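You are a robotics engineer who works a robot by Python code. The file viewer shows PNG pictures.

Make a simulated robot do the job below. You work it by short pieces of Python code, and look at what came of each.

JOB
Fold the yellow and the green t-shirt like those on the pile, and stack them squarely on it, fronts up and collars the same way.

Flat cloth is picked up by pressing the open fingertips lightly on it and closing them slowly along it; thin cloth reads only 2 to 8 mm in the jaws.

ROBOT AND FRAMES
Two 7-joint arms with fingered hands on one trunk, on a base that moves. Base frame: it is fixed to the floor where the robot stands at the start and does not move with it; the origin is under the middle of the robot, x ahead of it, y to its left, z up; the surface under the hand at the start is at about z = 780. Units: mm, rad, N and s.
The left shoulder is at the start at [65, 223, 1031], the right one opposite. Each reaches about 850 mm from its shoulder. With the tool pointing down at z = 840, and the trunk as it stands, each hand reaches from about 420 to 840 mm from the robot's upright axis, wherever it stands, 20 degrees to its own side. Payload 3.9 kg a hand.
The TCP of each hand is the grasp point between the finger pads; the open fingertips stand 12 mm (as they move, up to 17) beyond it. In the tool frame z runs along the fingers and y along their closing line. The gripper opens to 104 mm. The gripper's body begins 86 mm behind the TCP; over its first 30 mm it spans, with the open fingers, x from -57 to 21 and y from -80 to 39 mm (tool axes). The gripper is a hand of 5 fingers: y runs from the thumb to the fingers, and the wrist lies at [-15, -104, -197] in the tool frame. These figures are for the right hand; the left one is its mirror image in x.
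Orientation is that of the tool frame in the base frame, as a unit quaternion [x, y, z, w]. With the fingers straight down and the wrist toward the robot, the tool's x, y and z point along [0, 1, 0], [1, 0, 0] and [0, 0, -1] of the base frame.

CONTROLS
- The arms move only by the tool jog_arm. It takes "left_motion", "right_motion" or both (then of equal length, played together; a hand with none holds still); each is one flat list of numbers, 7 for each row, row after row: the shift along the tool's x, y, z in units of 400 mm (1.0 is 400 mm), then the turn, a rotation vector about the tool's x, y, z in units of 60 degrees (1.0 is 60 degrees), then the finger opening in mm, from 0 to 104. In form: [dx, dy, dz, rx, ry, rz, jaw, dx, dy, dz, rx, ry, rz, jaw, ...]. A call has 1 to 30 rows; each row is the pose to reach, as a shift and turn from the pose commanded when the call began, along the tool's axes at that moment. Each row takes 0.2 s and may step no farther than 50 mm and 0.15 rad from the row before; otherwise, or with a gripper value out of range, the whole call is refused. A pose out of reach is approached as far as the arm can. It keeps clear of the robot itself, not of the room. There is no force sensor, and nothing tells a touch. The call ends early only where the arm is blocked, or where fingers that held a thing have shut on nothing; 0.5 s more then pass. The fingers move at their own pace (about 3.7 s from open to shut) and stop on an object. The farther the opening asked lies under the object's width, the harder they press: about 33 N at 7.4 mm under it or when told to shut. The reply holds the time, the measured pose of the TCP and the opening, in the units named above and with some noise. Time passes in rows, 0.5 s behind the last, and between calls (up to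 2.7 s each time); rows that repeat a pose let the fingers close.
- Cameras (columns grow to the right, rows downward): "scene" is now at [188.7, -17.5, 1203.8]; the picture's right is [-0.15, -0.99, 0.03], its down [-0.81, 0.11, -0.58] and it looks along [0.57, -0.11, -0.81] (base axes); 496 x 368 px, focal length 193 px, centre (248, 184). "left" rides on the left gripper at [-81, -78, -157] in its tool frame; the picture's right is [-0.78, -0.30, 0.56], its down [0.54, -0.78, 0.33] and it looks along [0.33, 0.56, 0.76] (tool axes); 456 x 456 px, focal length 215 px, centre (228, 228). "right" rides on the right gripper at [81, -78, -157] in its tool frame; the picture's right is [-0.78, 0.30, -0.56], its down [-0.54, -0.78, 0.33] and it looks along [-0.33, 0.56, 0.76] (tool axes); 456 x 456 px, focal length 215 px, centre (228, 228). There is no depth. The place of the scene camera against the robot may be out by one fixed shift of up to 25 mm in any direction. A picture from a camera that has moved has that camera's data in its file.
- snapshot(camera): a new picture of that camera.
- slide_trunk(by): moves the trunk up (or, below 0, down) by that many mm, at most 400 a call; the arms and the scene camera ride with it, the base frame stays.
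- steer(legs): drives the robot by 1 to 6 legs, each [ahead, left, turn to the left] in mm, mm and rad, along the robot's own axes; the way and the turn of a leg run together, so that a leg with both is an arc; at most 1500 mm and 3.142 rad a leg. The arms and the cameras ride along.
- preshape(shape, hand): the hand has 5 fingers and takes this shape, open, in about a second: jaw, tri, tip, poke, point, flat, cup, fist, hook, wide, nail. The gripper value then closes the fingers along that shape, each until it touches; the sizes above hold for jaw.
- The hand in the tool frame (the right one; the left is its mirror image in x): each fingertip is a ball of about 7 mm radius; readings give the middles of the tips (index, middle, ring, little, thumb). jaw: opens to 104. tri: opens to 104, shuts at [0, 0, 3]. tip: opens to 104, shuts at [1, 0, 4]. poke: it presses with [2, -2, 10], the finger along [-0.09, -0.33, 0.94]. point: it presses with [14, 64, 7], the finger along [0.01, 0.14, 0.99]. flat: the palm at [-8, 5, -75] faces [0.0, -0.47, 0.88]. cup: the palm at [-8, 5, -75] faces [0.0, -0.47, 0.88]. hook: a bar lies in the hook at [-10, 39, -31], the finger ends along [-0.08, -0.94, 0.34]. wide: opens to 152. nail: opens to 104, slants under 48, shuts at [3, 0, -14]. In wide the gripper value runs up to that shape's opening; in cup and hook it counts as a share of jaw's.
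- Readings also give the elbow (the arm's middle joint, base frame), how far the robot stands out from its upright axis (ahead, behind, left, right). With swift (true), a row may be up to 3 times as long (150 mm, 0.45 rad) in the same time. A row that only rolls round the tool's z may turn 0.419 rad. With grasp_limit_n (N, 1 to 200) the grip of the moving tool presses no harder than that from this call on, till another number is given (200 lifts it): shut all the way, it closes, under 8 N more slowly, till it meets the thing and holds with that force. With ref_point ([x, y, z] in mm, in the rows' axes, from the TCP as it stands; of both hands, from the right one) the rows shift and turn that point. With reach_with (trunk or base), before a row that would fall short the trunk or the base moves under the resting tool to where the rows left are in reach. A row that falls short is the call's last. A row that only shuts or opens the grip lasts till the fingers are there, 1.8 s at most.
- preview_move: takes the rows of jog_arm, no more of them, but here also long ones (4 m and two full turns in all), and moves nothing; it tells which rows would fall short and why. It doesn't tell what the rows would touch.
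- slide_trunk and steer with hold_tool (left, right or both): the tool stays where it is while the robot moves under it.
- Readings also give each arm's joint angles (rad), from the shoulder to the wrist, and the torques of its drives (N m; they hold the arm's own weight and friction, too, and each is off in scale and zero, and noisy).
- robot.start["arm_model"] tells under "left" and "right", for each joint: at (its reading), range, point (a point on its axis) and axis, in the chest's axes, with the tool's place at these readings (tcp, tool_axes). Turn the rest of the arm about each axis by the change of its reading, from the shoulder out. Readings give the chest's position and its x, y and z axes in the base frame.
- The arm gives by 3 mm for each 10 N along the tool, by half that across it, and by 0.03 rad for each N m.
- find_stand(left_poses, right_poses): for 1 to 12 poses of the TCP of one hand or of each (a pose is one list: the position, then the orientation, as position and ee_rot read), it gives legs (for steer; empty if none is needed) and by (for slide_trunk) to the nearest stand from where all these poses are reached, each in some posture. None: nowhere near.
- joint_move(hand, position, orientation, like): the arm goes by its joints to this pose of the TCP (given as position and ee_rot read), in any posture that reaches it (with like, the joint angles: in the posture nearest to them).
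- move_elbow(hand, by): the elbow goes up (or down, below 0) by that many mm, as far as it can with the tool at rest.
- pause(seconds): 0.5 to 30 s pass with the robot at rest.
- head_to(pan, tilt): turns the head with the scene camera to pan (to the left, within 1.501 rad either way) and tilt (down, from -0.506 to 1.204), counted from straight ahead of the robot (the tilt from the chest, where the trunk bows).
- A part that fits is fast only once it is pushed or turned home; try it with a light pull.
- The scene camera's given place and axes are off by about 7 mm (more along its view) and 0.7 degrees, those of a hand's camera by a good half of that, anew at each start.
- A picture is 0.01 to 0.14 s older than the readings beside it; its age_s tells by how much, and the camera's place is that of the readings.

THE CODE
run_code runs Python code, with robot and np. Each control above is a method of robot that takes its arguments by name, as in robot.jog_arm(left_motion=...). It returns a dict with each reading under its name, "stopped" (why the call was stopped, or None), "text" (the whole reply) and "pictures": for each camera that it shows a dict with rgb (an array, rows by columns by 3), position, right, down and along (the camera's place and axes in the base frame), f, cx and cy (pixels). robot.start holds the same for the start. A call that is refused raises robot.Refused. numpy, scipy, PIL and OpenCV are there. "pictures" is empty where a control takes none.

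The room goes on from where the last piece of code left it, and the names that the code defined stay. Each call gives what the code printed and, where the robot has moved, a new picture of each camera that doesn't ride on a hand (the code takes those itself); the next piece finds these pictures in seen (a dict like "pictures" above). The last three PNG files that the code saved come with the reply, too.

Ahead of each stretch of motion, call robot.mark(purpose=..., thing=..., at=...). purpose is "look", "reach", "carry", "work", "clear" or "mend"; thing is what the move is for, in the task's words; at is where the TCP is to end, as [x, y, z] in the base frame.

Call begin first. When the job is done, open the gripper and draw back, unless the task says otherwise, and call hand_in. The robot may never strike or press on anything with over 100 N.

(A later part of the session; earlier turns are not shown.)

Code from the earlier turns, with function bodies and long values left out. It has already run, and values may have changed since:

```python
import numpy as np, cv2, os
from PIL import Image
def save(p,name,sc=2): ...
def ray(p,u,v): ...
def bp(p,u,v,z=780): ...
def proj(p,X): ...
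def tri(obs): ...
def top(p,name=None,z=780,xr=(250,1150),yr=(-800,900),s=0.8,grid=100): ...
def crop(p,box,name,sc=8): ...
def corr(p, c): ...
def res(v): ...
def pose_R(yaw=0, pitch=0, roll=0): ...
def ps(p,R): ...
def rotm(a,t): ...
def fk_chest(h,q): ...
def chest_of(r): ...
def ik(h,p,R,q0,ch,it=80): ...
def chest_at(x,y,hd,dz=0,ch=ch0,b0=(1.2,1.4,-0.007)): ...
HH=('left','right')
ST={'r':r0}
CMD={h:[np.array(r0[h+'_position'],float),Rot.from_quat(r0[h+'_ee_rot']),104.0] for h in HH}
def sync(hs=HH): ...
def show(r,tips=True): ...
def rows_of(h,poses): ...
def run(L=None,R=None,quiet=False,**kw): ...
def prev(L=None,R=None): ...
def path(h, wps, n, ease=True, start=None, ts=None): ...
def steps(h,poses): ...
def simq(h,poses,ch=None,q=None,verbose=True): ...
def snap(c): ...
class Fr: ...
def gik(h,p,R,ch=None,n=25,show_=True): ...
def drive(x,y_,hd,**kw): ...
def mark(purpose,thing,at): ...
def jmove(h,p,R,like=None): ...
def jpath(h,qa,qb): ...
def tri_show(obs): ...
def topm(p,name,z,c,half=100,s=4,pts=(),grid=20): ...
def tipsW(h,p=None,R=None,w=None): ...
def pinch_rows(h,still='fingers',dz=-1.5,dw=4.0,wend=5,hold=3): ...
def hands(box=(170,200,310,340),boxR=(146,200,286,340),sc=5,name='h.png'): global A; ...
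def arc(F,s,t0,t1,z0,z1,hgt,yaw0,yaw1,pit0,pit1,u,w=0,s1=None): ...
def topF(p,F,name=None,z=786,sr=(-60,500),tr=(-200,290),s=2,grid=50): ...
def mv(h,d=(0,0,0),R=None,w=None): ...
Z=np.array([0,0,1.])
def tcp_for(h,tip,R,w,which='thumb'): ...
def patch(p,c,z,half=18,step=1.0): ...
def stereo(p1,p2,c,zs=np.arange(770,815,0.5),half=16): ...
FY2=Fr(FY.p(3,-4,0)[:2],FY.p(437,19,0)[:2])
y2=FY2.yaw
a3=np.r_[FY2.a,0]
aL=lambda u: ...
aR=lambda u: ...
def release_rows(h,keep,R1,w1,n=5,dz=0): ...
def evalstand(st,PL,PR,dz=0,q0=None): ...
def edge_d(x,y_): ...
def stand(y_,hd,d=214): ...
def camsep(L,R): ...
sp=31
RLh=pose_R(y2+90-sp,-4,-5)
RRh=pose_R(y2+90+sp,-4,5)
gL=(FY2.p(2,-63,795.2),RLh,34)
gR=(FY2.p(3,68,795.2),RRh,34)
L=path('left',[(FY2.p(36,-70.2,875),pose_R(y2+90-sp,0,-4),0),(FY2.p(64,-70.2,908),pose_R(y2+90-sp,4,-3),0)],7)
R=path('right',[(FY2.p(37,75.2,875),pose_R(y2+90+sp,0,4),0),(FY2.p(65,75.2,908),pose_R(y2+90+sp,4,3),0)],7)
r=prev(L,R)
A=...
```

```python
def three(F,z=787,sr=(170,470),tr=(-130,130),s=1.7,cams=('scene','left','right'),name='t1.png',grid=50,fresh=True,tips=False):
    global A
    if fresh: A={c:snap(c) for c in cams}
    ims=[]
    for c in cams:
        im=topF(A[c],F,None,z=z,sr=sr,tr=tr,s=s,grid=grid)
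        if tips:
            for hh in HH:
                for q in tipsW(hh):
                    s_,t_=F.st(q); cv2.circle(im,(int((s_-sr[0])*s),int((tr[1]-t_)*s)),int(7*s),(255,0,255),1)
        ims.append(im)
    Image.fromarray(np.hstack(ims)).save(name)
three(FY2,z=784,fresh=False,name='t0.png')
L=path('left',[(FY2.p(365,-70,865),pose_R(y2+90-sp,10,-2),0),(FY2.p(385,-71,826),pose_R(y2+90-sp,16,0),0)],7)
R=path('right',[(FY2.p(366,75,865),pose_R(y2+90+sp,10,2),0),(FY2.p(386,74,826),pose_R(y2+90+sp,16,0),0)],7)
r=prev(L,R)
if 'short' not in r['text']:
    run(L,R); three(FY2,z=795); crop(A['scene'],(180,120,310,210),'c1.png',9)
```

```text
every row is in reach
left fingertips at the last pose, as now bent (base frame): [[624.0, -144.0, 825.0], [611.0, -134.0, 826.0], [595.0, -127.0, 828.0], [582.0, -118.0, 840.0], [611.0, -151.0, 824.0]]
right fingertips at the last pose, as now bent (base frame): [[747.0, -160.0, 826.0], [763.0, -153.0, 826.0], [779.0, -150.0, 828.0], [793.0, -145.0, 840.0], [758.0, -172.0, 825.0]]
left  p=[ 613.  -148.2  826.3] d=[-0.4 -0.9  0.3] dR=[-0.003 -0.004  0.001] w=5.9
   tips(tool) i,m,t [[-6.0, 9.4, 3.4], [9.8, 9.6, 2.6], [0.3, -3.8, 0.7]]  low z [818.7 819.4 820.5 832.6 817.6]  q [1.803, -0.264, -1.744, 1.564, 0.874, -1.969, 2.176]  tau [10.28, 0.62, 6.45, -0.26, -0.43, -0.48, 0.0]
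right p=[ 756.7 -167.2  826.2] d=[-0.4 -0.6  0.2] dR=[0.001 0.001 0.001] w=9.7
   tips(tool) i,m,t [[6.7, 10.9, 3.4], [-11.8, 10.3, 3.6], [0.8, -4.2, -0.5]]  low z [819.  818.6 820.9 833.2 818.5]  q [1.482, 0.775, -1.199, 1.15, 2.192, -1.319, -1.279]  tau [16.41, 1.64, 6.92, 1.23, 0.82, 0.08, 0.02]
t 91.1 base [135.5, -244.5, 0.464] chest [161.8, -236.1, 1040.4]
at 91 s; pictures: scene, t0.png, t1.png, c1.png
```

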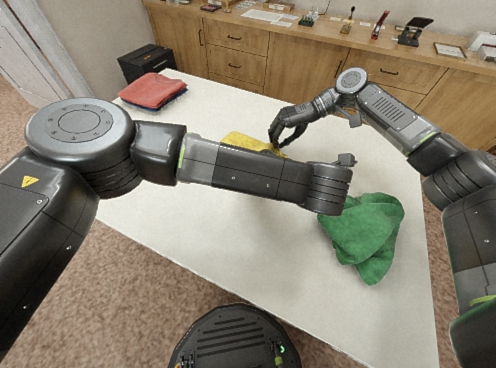

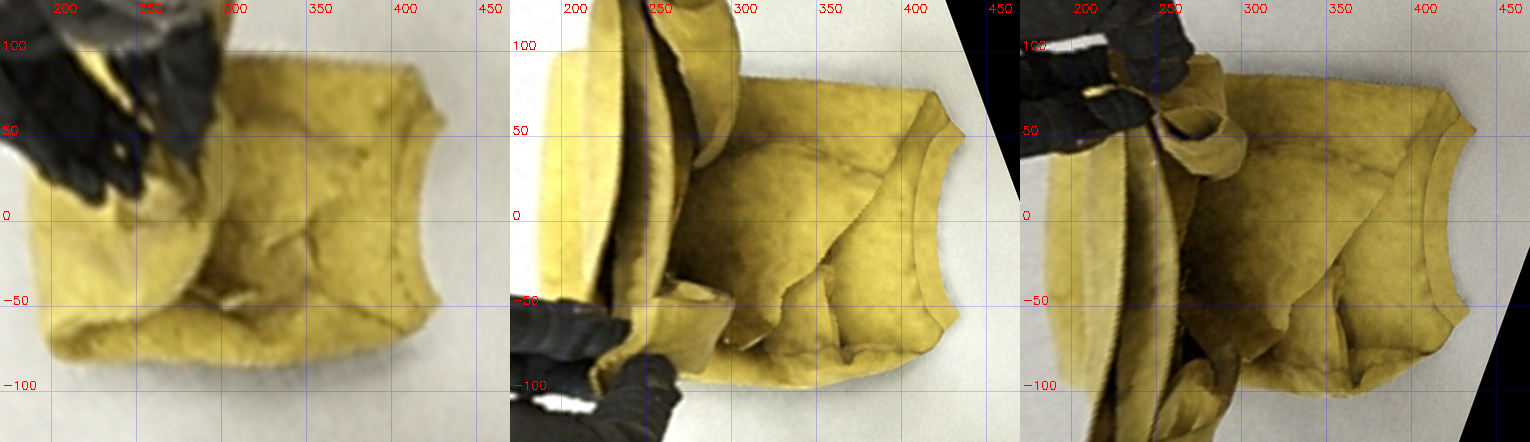

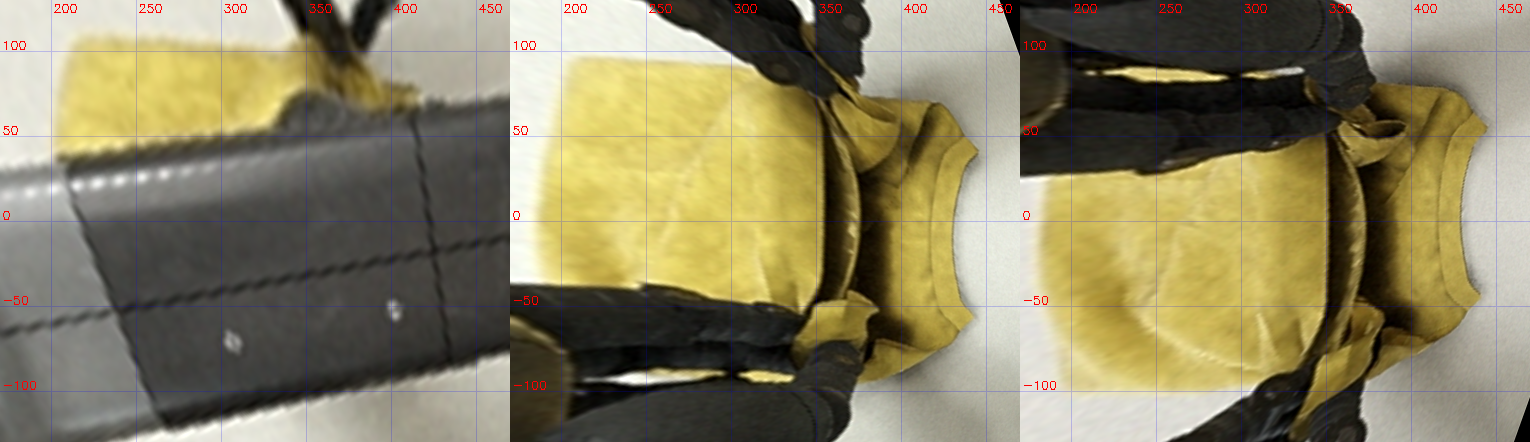

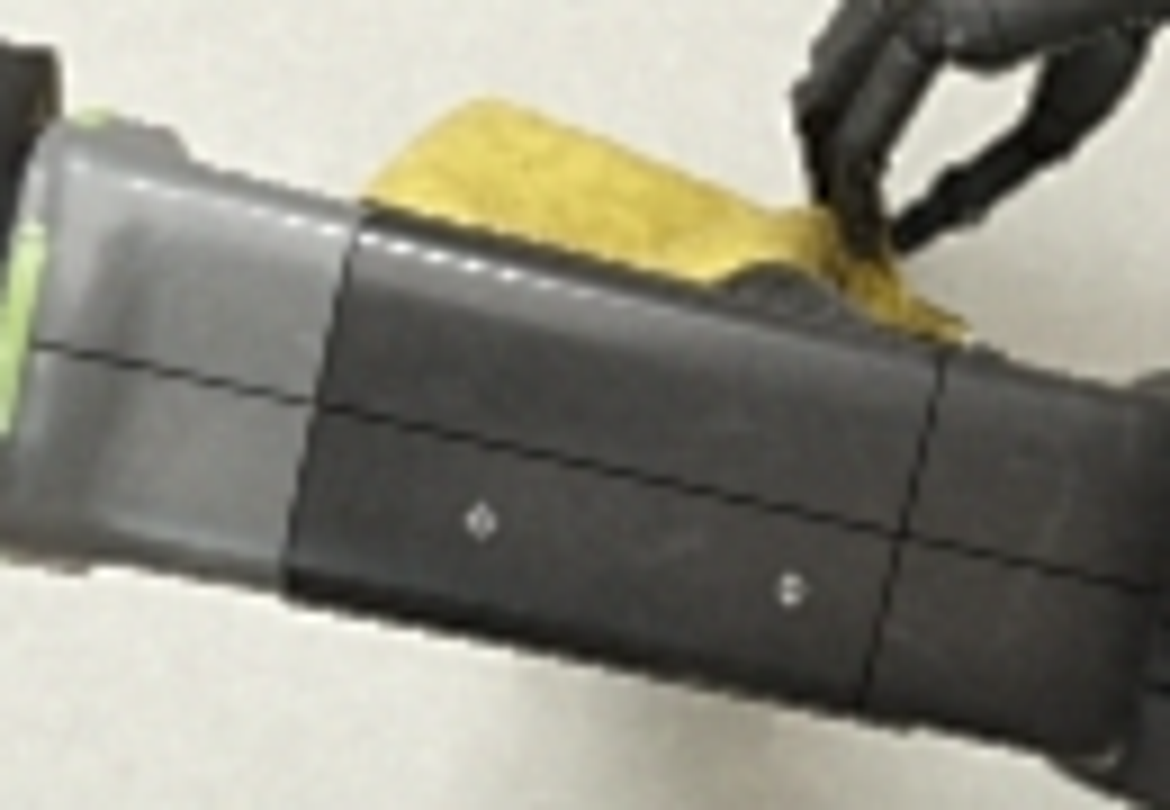

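```python
L=path('left',[(FY2.p(413,-72,812),pose_R(y2+90-sp-2,8,0),0)],5)
R=path('right',[(FY2.p(414,72,812),pose_R(y2+90+sp+2,8,0),0)],5)
r=prev(L,R)
if 'short' not in r['text']:
    run(L,R); three(FY2,z=800,cams=('left','right'),s=2.4)
    for c in HH: save(A[c],c+'.png')
```

```text
every row is in reach
left fingertips at the last pose, as now bent (base frame): [[620.0, -171.0, 810.0], [607.0, -161.0, 811.0], [591.0, -154.0, 813.0], [579.0, -144.0, 825.0], [606.0, -178.0, 811.0]]
right fingertips at the last pose, as now bent (base frame): [[742.0, -188.0, 811.0], [757.0, -180.0, 811.0], [773.0, -177.0, 813.0], [786.0, -170.0, 825.0], [752.0, -198.0, 812.0]]
left  p=[ 609.3 -175.1  811.8] d=[ 0.4 -0.2 -0.2] dR=[0.002 0.002 0.001] w=5.9
   tips(tool) i,m,t [[-6.0, 9.4, 3.4], [9.8, 9.6, 2.6], [0.3, -3.8, 0.7]]  low z [802.7 803.6 805.4 817.8 803.6]  q [1.758, -0.279, -1.688, 1.515, 0.92, -1.908, 2.124]  tau [11.67, 0.56, 6.08, 0.38, -0.34, -0.44, 0.05]
right p=[ 751.7 -194.4  812.1] d=[ 0.1 -0.3  0.1] dR=[ 0.001  0.003 -0.002] w=9.7
   tips(tool) i,m,t [[6.7, 10.9, 3.4], [-11.8, 10.3, 3.6], [0.9, -5.1, 0.0]]  low z [803.3 803.  805.7 818.1 804.4]  q [1.506, 0.819, -1.246, 1.225, 2.096, -1.349, -1.243]  tau [15.73, 1.38, 7.57, 0.8, 0.78, 0.05, -0.03]
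t 95.6 base [135.5, -244.5, 0.464] chest [162.0, -235.9, 1040.3]
at 96 s; pictures: scene, t1.png, left.png, right.png
```

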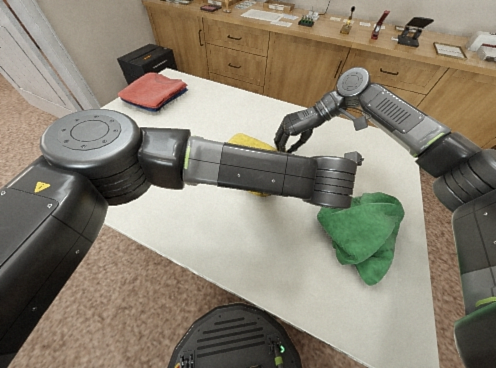

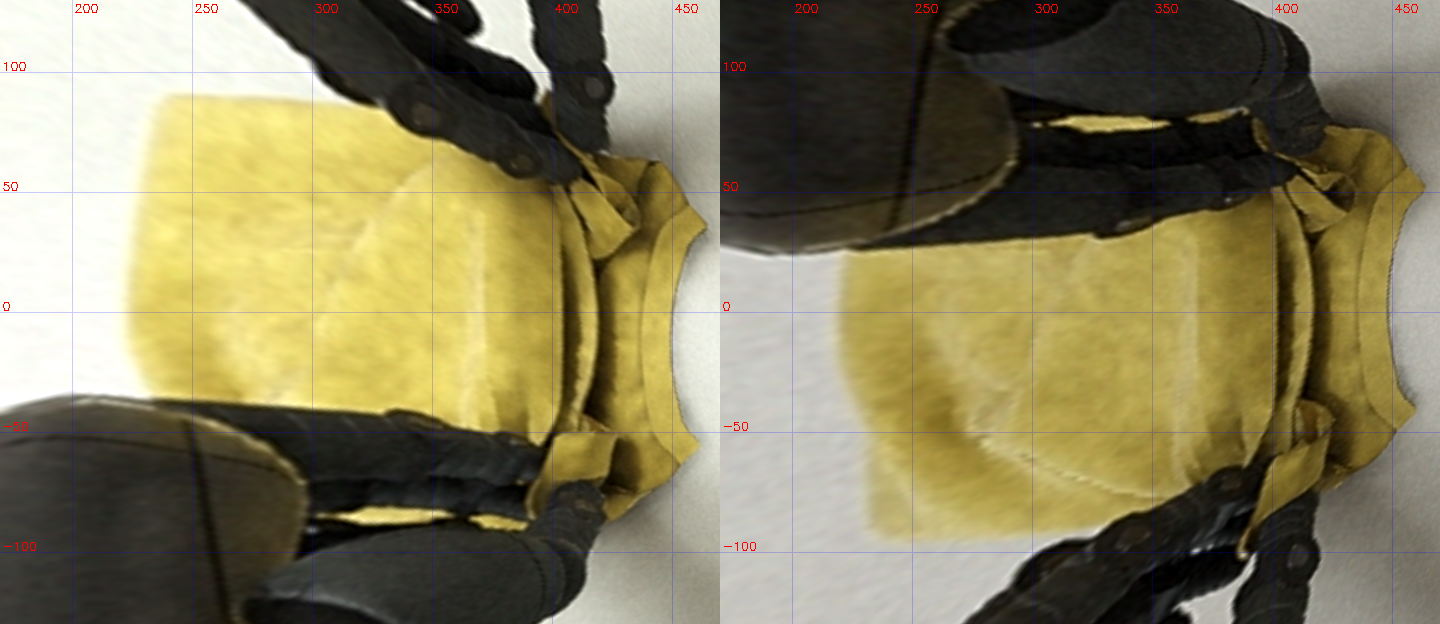

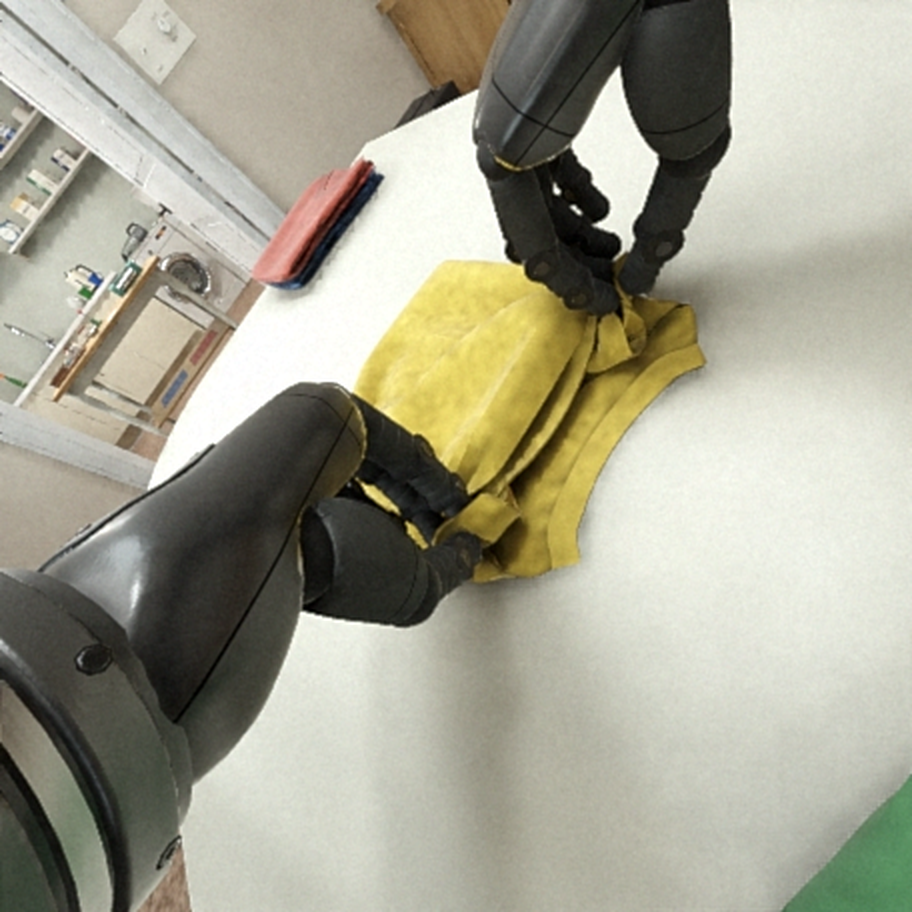

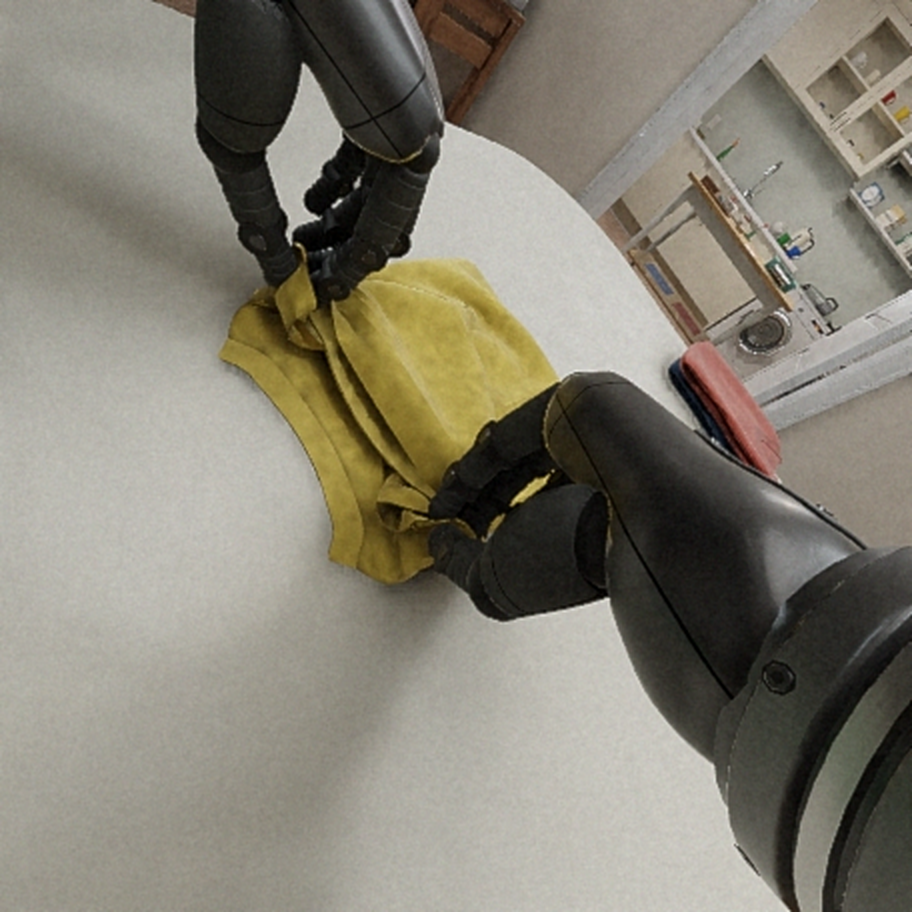

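```python
mark('mend','yellow t-shirt, roll the cross fold on by 12 mm',FY2.p(437,-72,815))
def both(s,z,pit,tl=-72,tr=72,spr=33,w=0): return (FY2.p(s,tl,z),pose_R(y2+90-spr,pit,0),w),(FY2.p(s+1,tr,z),pose_R(y2+90+spr,pit,0),w)
W=[both(398,865,6),both(362,915,4),both(325,946,2)]
L=path('left',[w[0] for w in W],9); R=path('right',[w[1] for w in W],9)
r=prev(L,R)
if 'short' not in r['text']:
    run(L,R,quiet=True)
    bx,by,bh=ST['r']['robot x, y, heading']
    drive(bx+40*FY2.a[0],by+40*FY2.a[1],bh)
    print(FY2.st(CMD['left'][0]),FY2.st(CMD['right'][0]))
    three(FY2,z=784,sr=(190,490)); save(A['scene'],'scene.png',3)
```

```text
every row is in reach
left fingertips at the last pose, as now bent (base frame): [[631.0, -84.0, 942.0], [617.0, -74.0, 943.0], [602.0, -67.0, 946.0], [591.0, -55.0, 958.0], [617.0, -91.0, 945.0]]
right fingertips at the last pose, as now bent (base frame): [[753.0, -101.0, 943.0], [768.0, -93.0, 943.0], [784.0, -89.0, 946.0], [797.0, -81.0, 958.0], [764.0, -112.0, 946.0]]
left  p=[ 614.2 -127.4  946.2] d=[0. 0. 0.] dR=[0. 0. 0.] w=5.9
right p=[ 756.1 -146.3  945.8] d=[0. 0. 0.] dR=[0. 0. 0.] w=9.7
t 99.6 base [132.1, -286.1, 0.46] chest [156.2, -274.6, 1039.9]
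[365.2 -72.7] [366.   70.4]
at 100 s; pictures: scene, t1.png, scene.png
```

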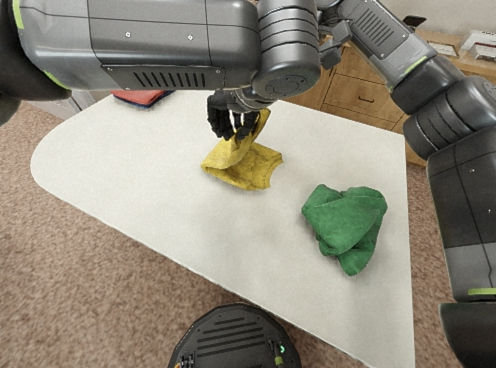

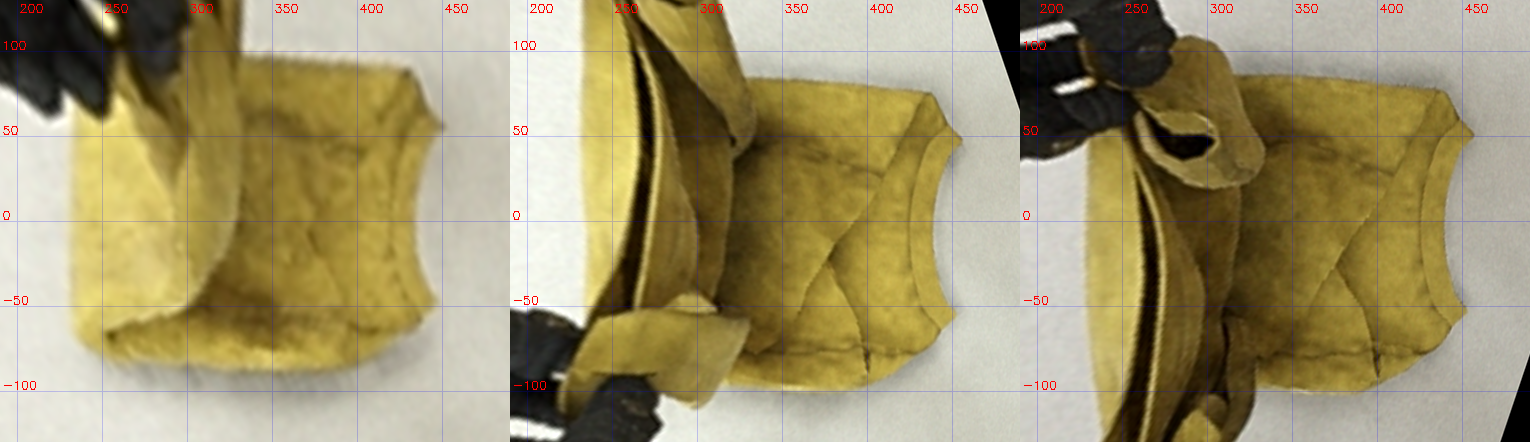

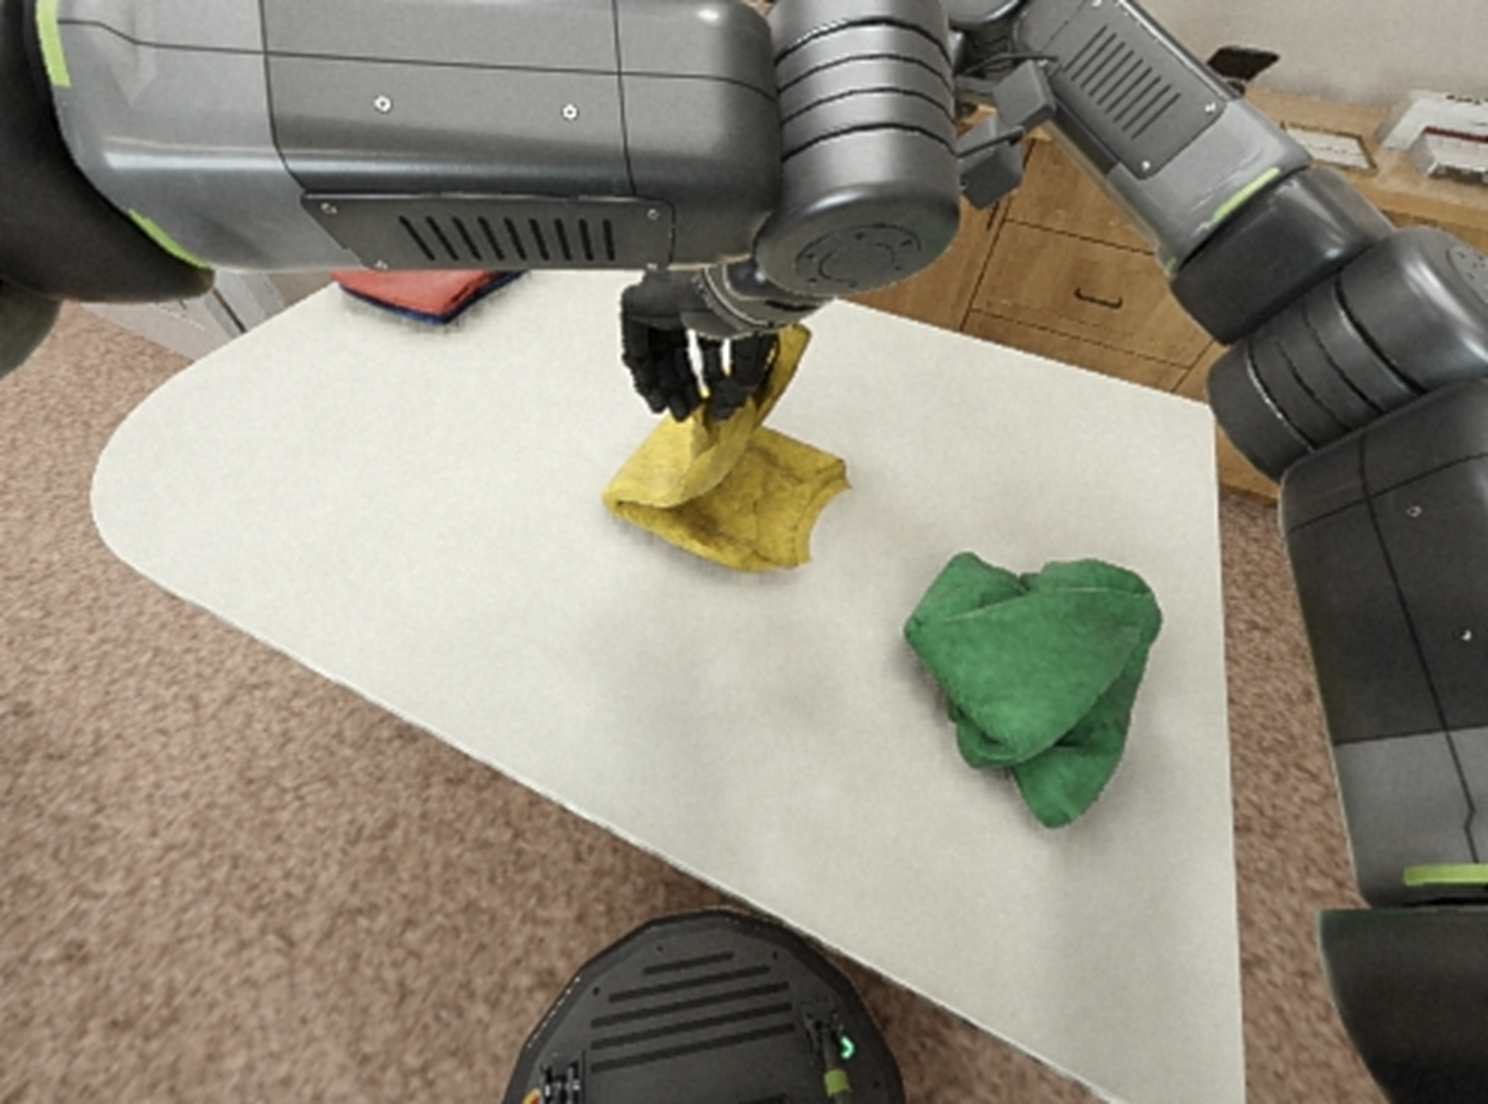

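```python
W=[both(398,908,5),both(421,860,7),both(430,813,9)]
L=path('left',[w[0] for w in W],9); R=path('right',[w[1] for w in W],9)
r=prev(L,R)
if 'short' not in r['text']:
    mark('work','yellow t-shirt, lay the hem on the shoulders',L[-1][0])
    run(L,R); three(FY2,z=784,sr=(190,490),cams=('left','right'),s=2.4)
    for c in HH: save(A[c],c+'.png')
```

```text
every row is in reach
left fingertips at the last pose, as now bent (base frame): [[618.0, -188.0, 811.0], [604.0, -178.0, 811.0], [589.0, -171.0, 814.0], [577.0, -160.0, 826.0], [604.0, -195.0, 811.0]]
right fingertips at the last pose, as now bent (base frame): [[740.0, -205.0, 812.0], [755.0, -197.0, 812.0], [771.0, -193.0, 814.0], [784.0, -187.0, 826.0], [751.0, -216.0, 812.0]]
left  p=[ 606.6 -191.8  813.8] d=[-0.1  0.   0.8] dR=[ 0.001 -0.005  0.002] w=5.4
   tips(tool) i,m,t [[-6.0, 9.4, 3.4], [9.8, 9.6, 2.6], [0.3, -3.8, 0.7]]  low z [805.  805.7 807.3 819.7 805.5]  q [1.796, -0.225, -1.717, 1.566, 0.934, -1.883, 2.138]  tau [10.77, 0.65, 5.51, -0.47, -0.3, -0.45, 0.02]
right p=[ 749.  -211.4  813.1] d=[-0.4 -0.4  0.1] dR=[-0.005 -0.002  0.002] w=9.7
   tips(tool) i,m,t [[6.7, 10.9, 3.4], [-11.8, 10.3, 3.6], [0.8, -3.9, -0.1]]  low z [804.4 804.1 806.9 819.3 805.6]  q [1.532, 0.763, -1.267, 1.176, 2.105, -1.337, -1.243]  tau [16.14, 1.91, 7.08, 1.29, 0.67, 0.24, -0.01]
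t 102.2 base [132.1, -286.0, 0.46] chest [156.8, -275.3, 1038.8]
at 102 s; pictures: scene, t1.png, left.png, right.png
```

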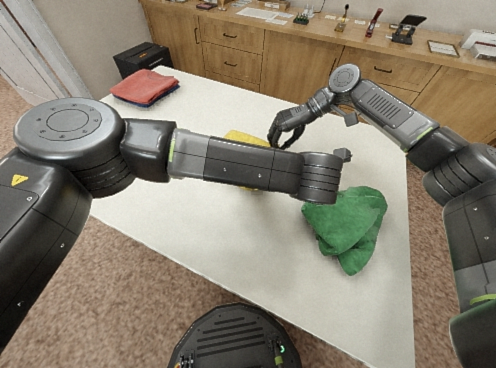

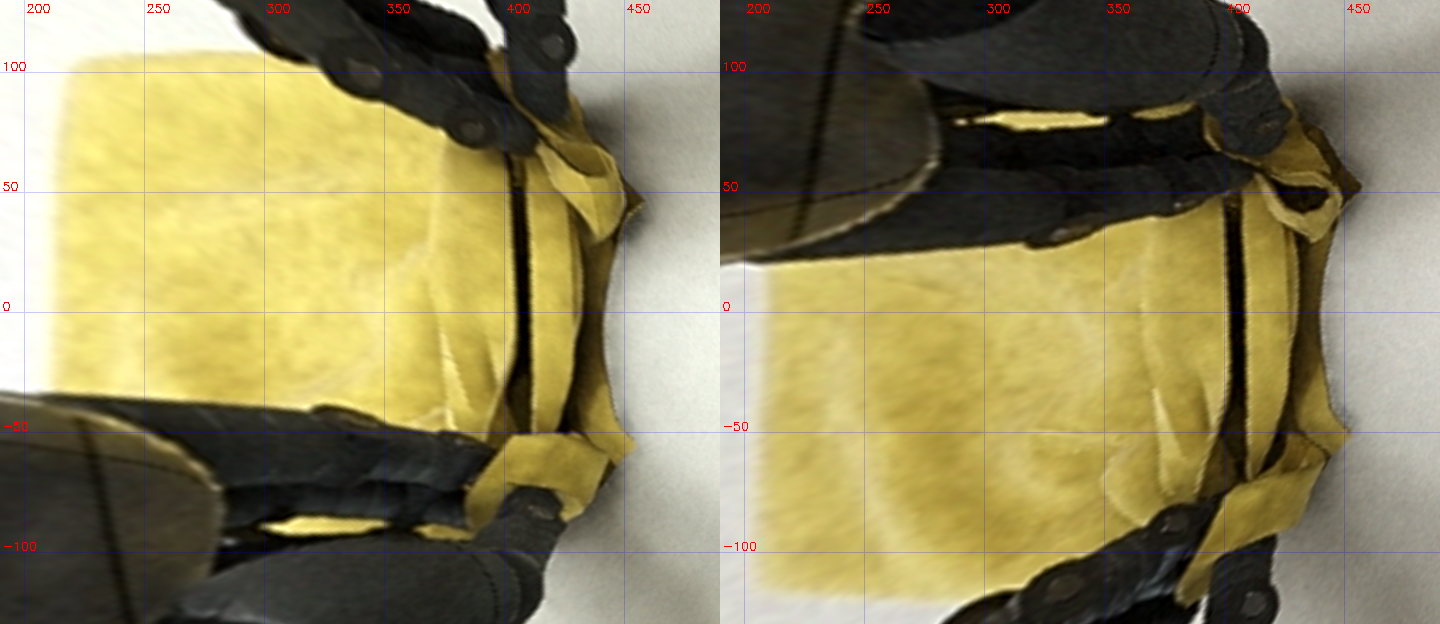

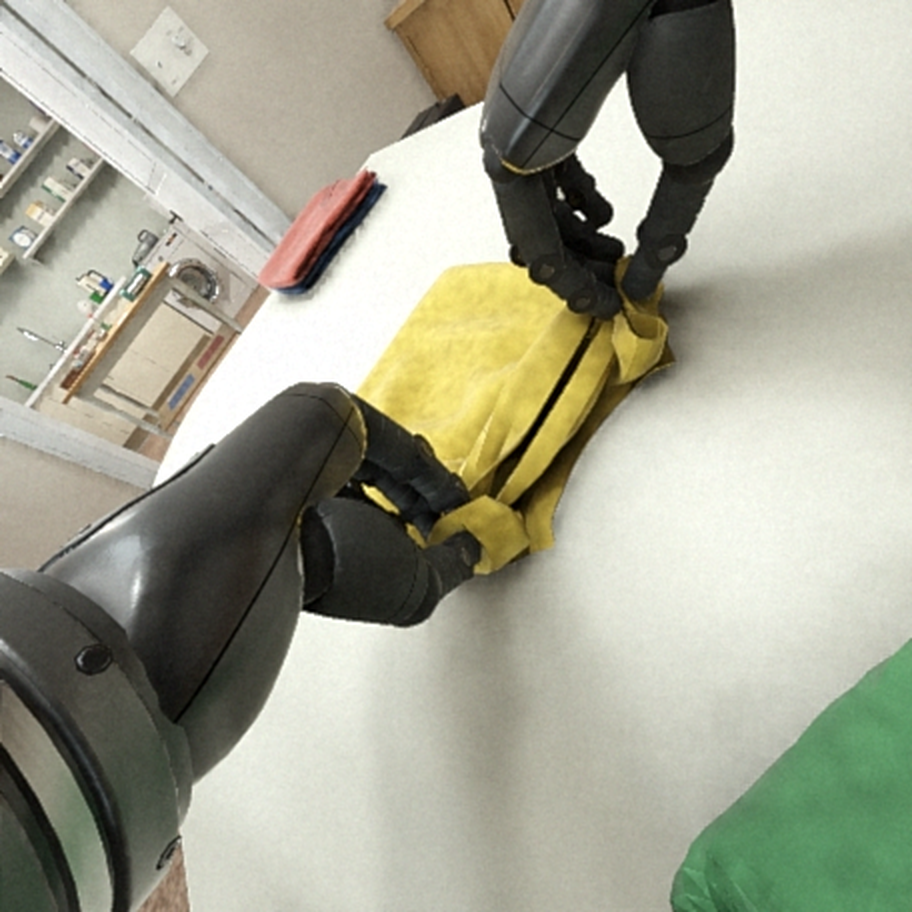

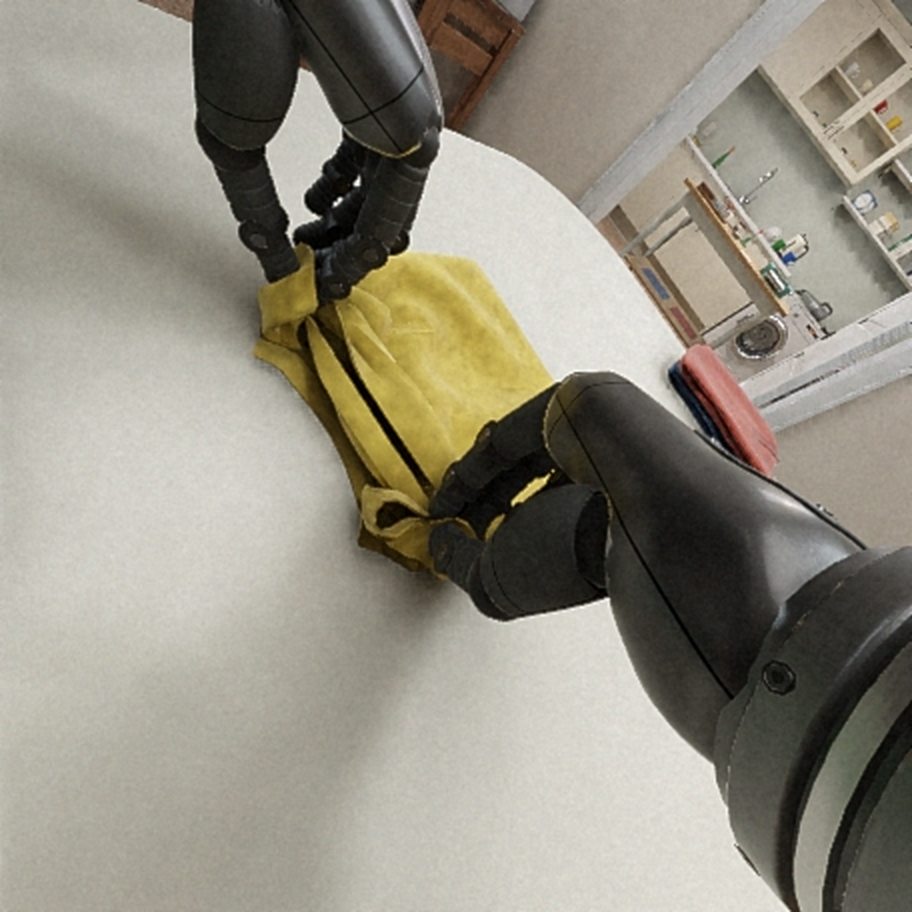

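```python
run(path('left',[mv('left',-6*a3)],2),path('right',[mv('right',-6*a3)],2),quiet=True)
L=release_rows('left','fingers',CMD['left'][1],48,n=7,dz=4); R=release_rows('right','fingers',CMD['right'][1],48,n=7,dz=4)
L+=path('left',[(L[-1][0]+10*a3+14*Z,L[-1][1],48),(L[-1][0]+0*a3+45*Z,L[-1][1],48)],6,start=L[-1])
R+=path('right',[(R[-1][0]+10*a3+14*Z,R[-1][1],48),(R[-1][0]+0*a3+45*Z,R[-1][1],48)],6,start=R[-1])
r=prev(L,R)
if 'short' not in r['text']:
    mark('clear','yellow t-shirt, let go of the hem',L[-1][0])
    run(L,R); three(FY2,z=792,sr=(200,500),cams=('left','right'),s=2.4,tips=True)
    for c in HH: save(A[c],c+'.png')
```

```text
every row is in reach
left fingertips at the last pose, as now bent (base frame): [[605.0, -199.0, 856.0], [591.0, -188.0, 857.0], [576.0, -181.0, 859.0], [564.0, -170.0, 872.0], [592.0, -205.0, 857.0]]
right fingertips at the last pose, as now bent (base frame): [[749.0, -217.0, 857.0], [765.0, -210.0, 857.0], [781.0, -206.0, 860.0], [794.0, -199.0, 872.0], [760.0, -228.0, 858.0]]
left  p=[ 593.7 -202.1  859. ] d=[-0.4 -0.4  0.3] dR=[-0.001 -0.004  0.002] w=46.5
   tips(tool) i,m,t [[-6.6, 31.0, 3.7], [11.3, 31.0, 4.2], [-0.2, -32.4, 3.1]]  low z [853.3 852.7 856.8 868.6 843.8]  q [1.85, -0.234, -1.618, 1.602, 0.983, -1.976, 2.119]  tau [11.27, 0.84, 6.56, -0.64, -0.34, -0.54, 0.04]
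right p=[ 758.9 -224.2  858.2] d=[-0.3 -0.5 -0.5] dR=[-0.005 -0.     0.002] w=46.3
   tips(tool) i,m,t [[5.9, 30.8, 4.2], [-10.4, 31.5, 3.8], [-0.3, -31.7, 3.4]]  low z [851.7 852.2 855.6 868.2 843. ]  q [1.611, 0.771, -1.253, 1.14, 2.124, -1.428, -1.22]  tau [17.42, 1.09, 7.46, 0.89, 0.81, 0.11, -0.03]
t 106.3 base [132.1, -286.0, 0.46] chest [156.5, -275.3, 1039.1]
at 106 s; pictures: scene, t1.png, left.png, right.png
```

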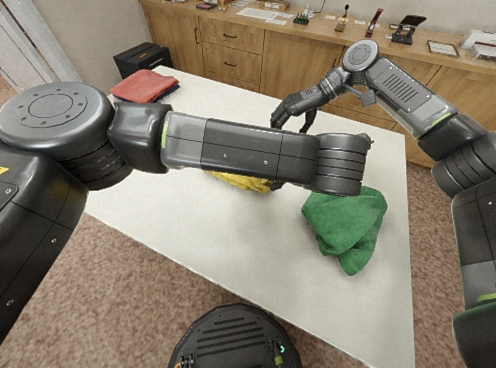

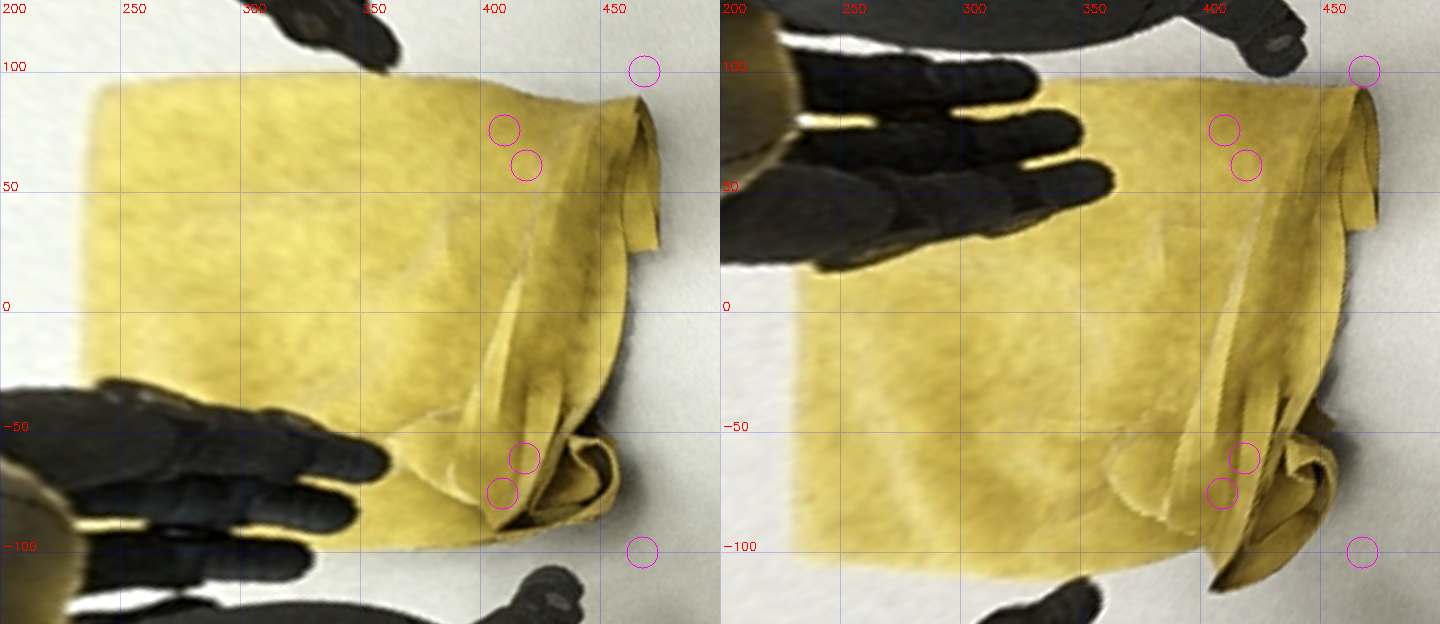

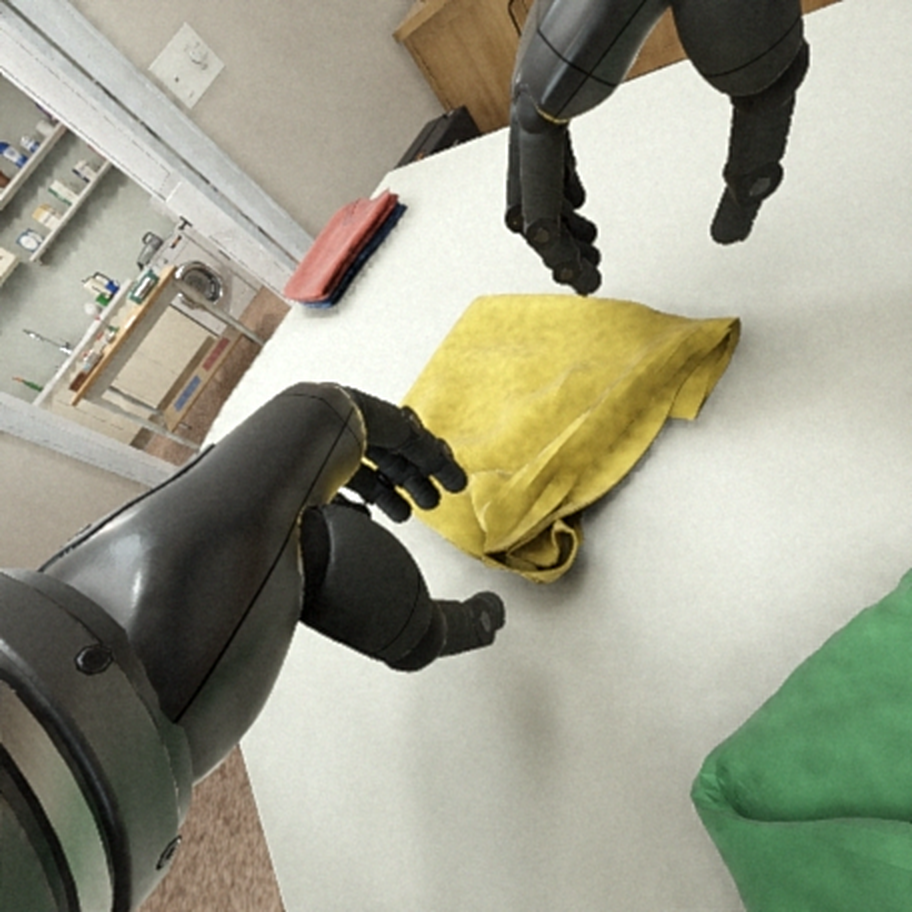

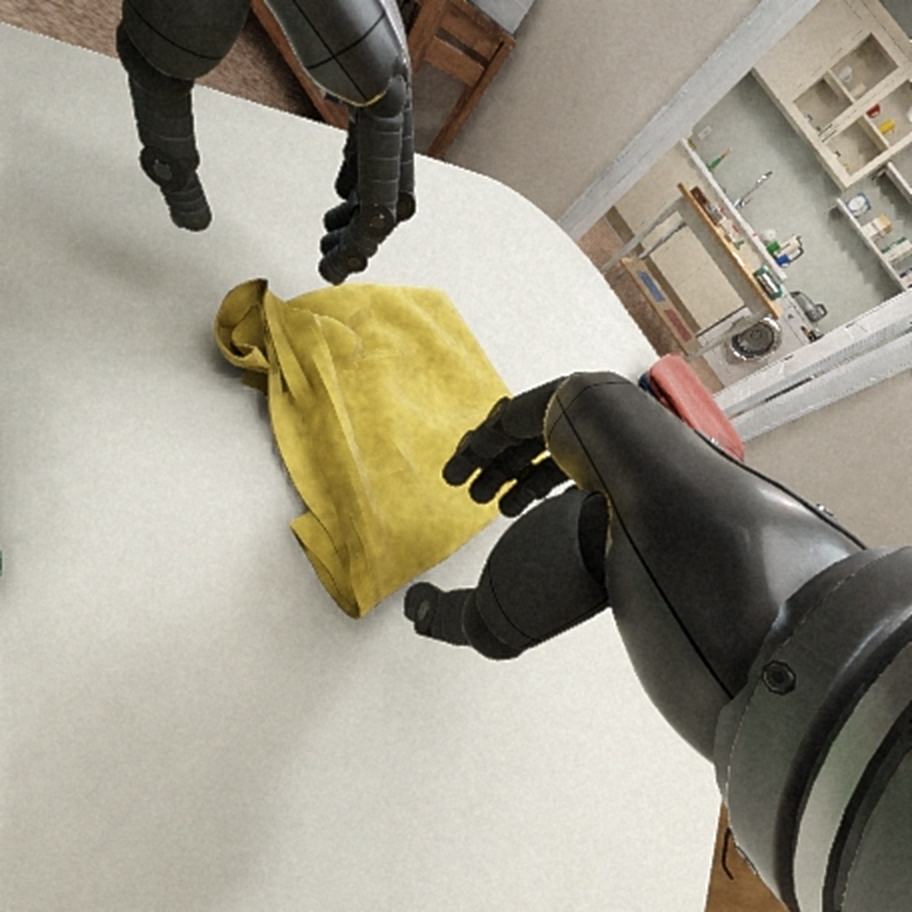

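```python
def tri2(l,r,F=FY2,sc=2):
    X,e=tri([(A['left'],l[0]/sc,l[1]/sc),(A['right'],r[0]/sc,r[1]/sc)]); print(F.st(X),round(X[2],1),e); return X
tri2((484,555),(266,279)); tri2((740,318),(360,617)); tri2((696,420),(290,521)); tri2((579,548),(232,362)); tri2((477,297),(505,515)); 
crop(A['left'],(215,215,315,305),'c1.png',8); crop(A['right'],(95,125,195,215),'c2.png',8)
```

```text
[429.4 -89.1] 822.4 [array([-0.8, -0.5]), array([-0.8,  0.4])]
[464.   94.6] 786.1 [array([-0.3, -0.1]), array([-0.2,  0.2])]
[468.4  32.5] 780.5 [array([-1.2, -0.6]), array([-1.2,  0.6])]
[456.3 -59.3] 792.8 [array([-0.8, -0.5]), array([-0.8,  0.3])]
[290.5  89.9] 792.2 [array([17.3,  2.7]), array([  9.9, -15.3])]
at 106 s; pictures: c1.png, c2.png
```

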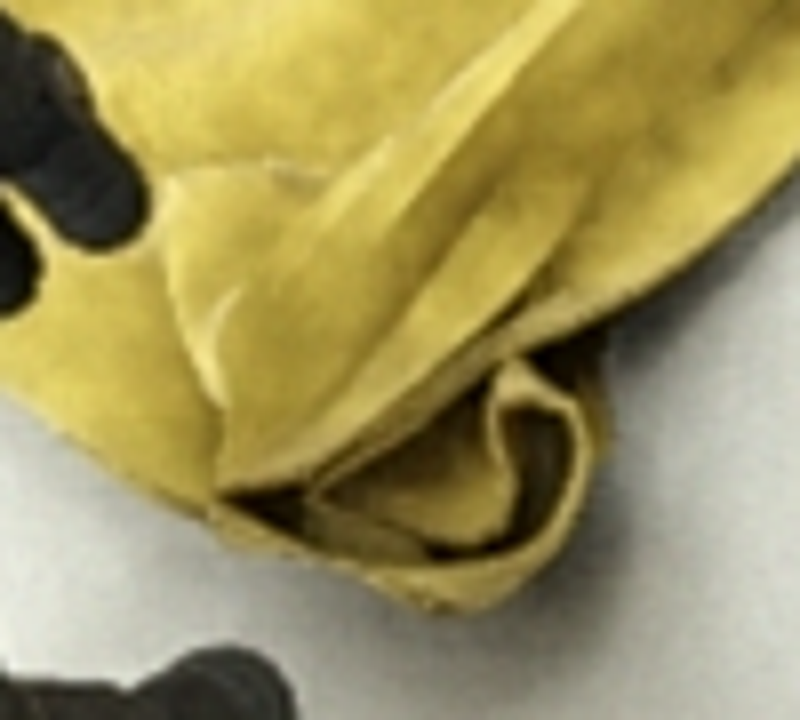

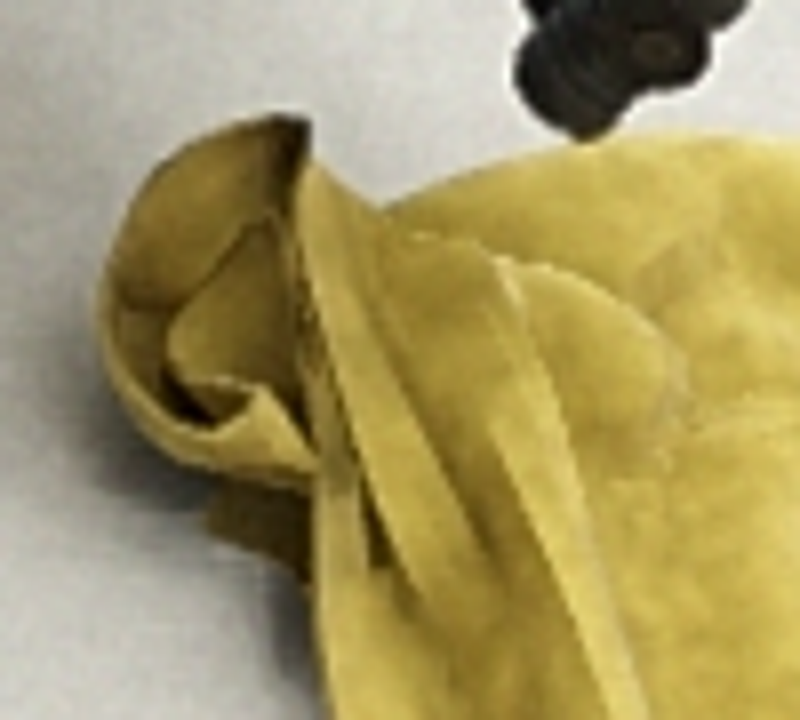

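```python
Rb=pose_R(y2+90-28,-10,0); Rp=pose_R(y2+90+33,-10,0)
fL=lambda s,t,z: tcp_for('left',FY2.p(s,t,z),Rb,46,'fingers')
fR=lambda s,t,z: tcp_for('right',FY2.p(s,t,z),Rp,46,'fingers')
L=path('left',[fL(396,-72,835),fL(396,-72,813)],6); R=path('right',[fR(408,62,830),fR(408,62,797.5)],6)
L+=path('left',[fL(425,-75,811),fL(446,-76,802),fL(454,-76,797)],8,start=L[-1]); L+=[L[-1]]
R+=[R[-1]]*9
L2=path('left',[fL(456,-76,815),fL(430,-76,862)],6,start=L[-1]); R2=path('right',[fR(408,64,815),fR(420,72,862)],6,start=R[-1])
print(min(camsep(a,b) for a,b in zip(L+L2,R+R2)),steps('left',L+L2))
r=prev(L+L2,R+R2)
if 'short' not in r['text']:
    mark('work','yellow t-shirt, smooth the hem corner down',L[-1][0])
    run(L+L2,R+R2); three(FY2,z=792,sr=(200,500),cams=('left','right'),s=2.4)
    for c in HH: save(A[c],c+'.png')
```

```text
72.0 (np.float64(17.544615950831712), 0.10691601430571514)
every row is in reach
left fingertips at the last pose, as now bent (base frame): [[610.0, -196.0, 862.0], [596.0, -186.0, 862.0], [584.0, -175.0, 865.0], [573.0, -163.0, 877.0], [569.0, -243.0, 874.0]]
right fingertips at the last pose, as now bent (base frame): [[743.0, -203.0, 862.0], [758.0, -196.0, 862.0], [773.0, -188.0, 866.0], [784.0, -177.0, 877.0], [775.0, -256.0, 874.0]]
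left  p=[ 588.2 -216.6  870.7] d=[ 0.1 -0.3 -0.4] dR=[-0.001 -0.003 -0.002] w=46.4
   tips(tool) i,m,t [[-5.9, 30.1, 4.1], [11.0, 30.6, 4.5], [-0.5, -31.3, 3.5]]  low z [854.5 854.  858.4 869.5 865.7]  q [1.943, -0.185, -1.583, 1.482, 1.347, -1.794, 2.114]  tau [11.0, 3.65, 6.37, -1.01, -0.21, -0.48, -0.11]
right p=[ 760.5 -227.3  871.6] d=[-0.6 -0.1  0.5] dR=[0.004 0.002 0.   ] w=46.2
   tips(tool) i,m,t [[5.6, 30.2, 3.8], [-11.6, 29.4, 3.6], [-0.7, -31.1, 3.2]]  low z [855.7 856.1 860.  870.4 866.7]  q [1.749, 0.696, -1.361, 1.19, 1.895, -1.517, -1.045]  tau [17.49, 0.19, 7.24, 0.42, 0.42, 0.15, 0.01]
t 111.0 base [132.1, -286.0, 0.46] chest [156.1, -275.2, 1040.0]
at 111 s; pictures: scene, t1.png, left.png, right.png
```

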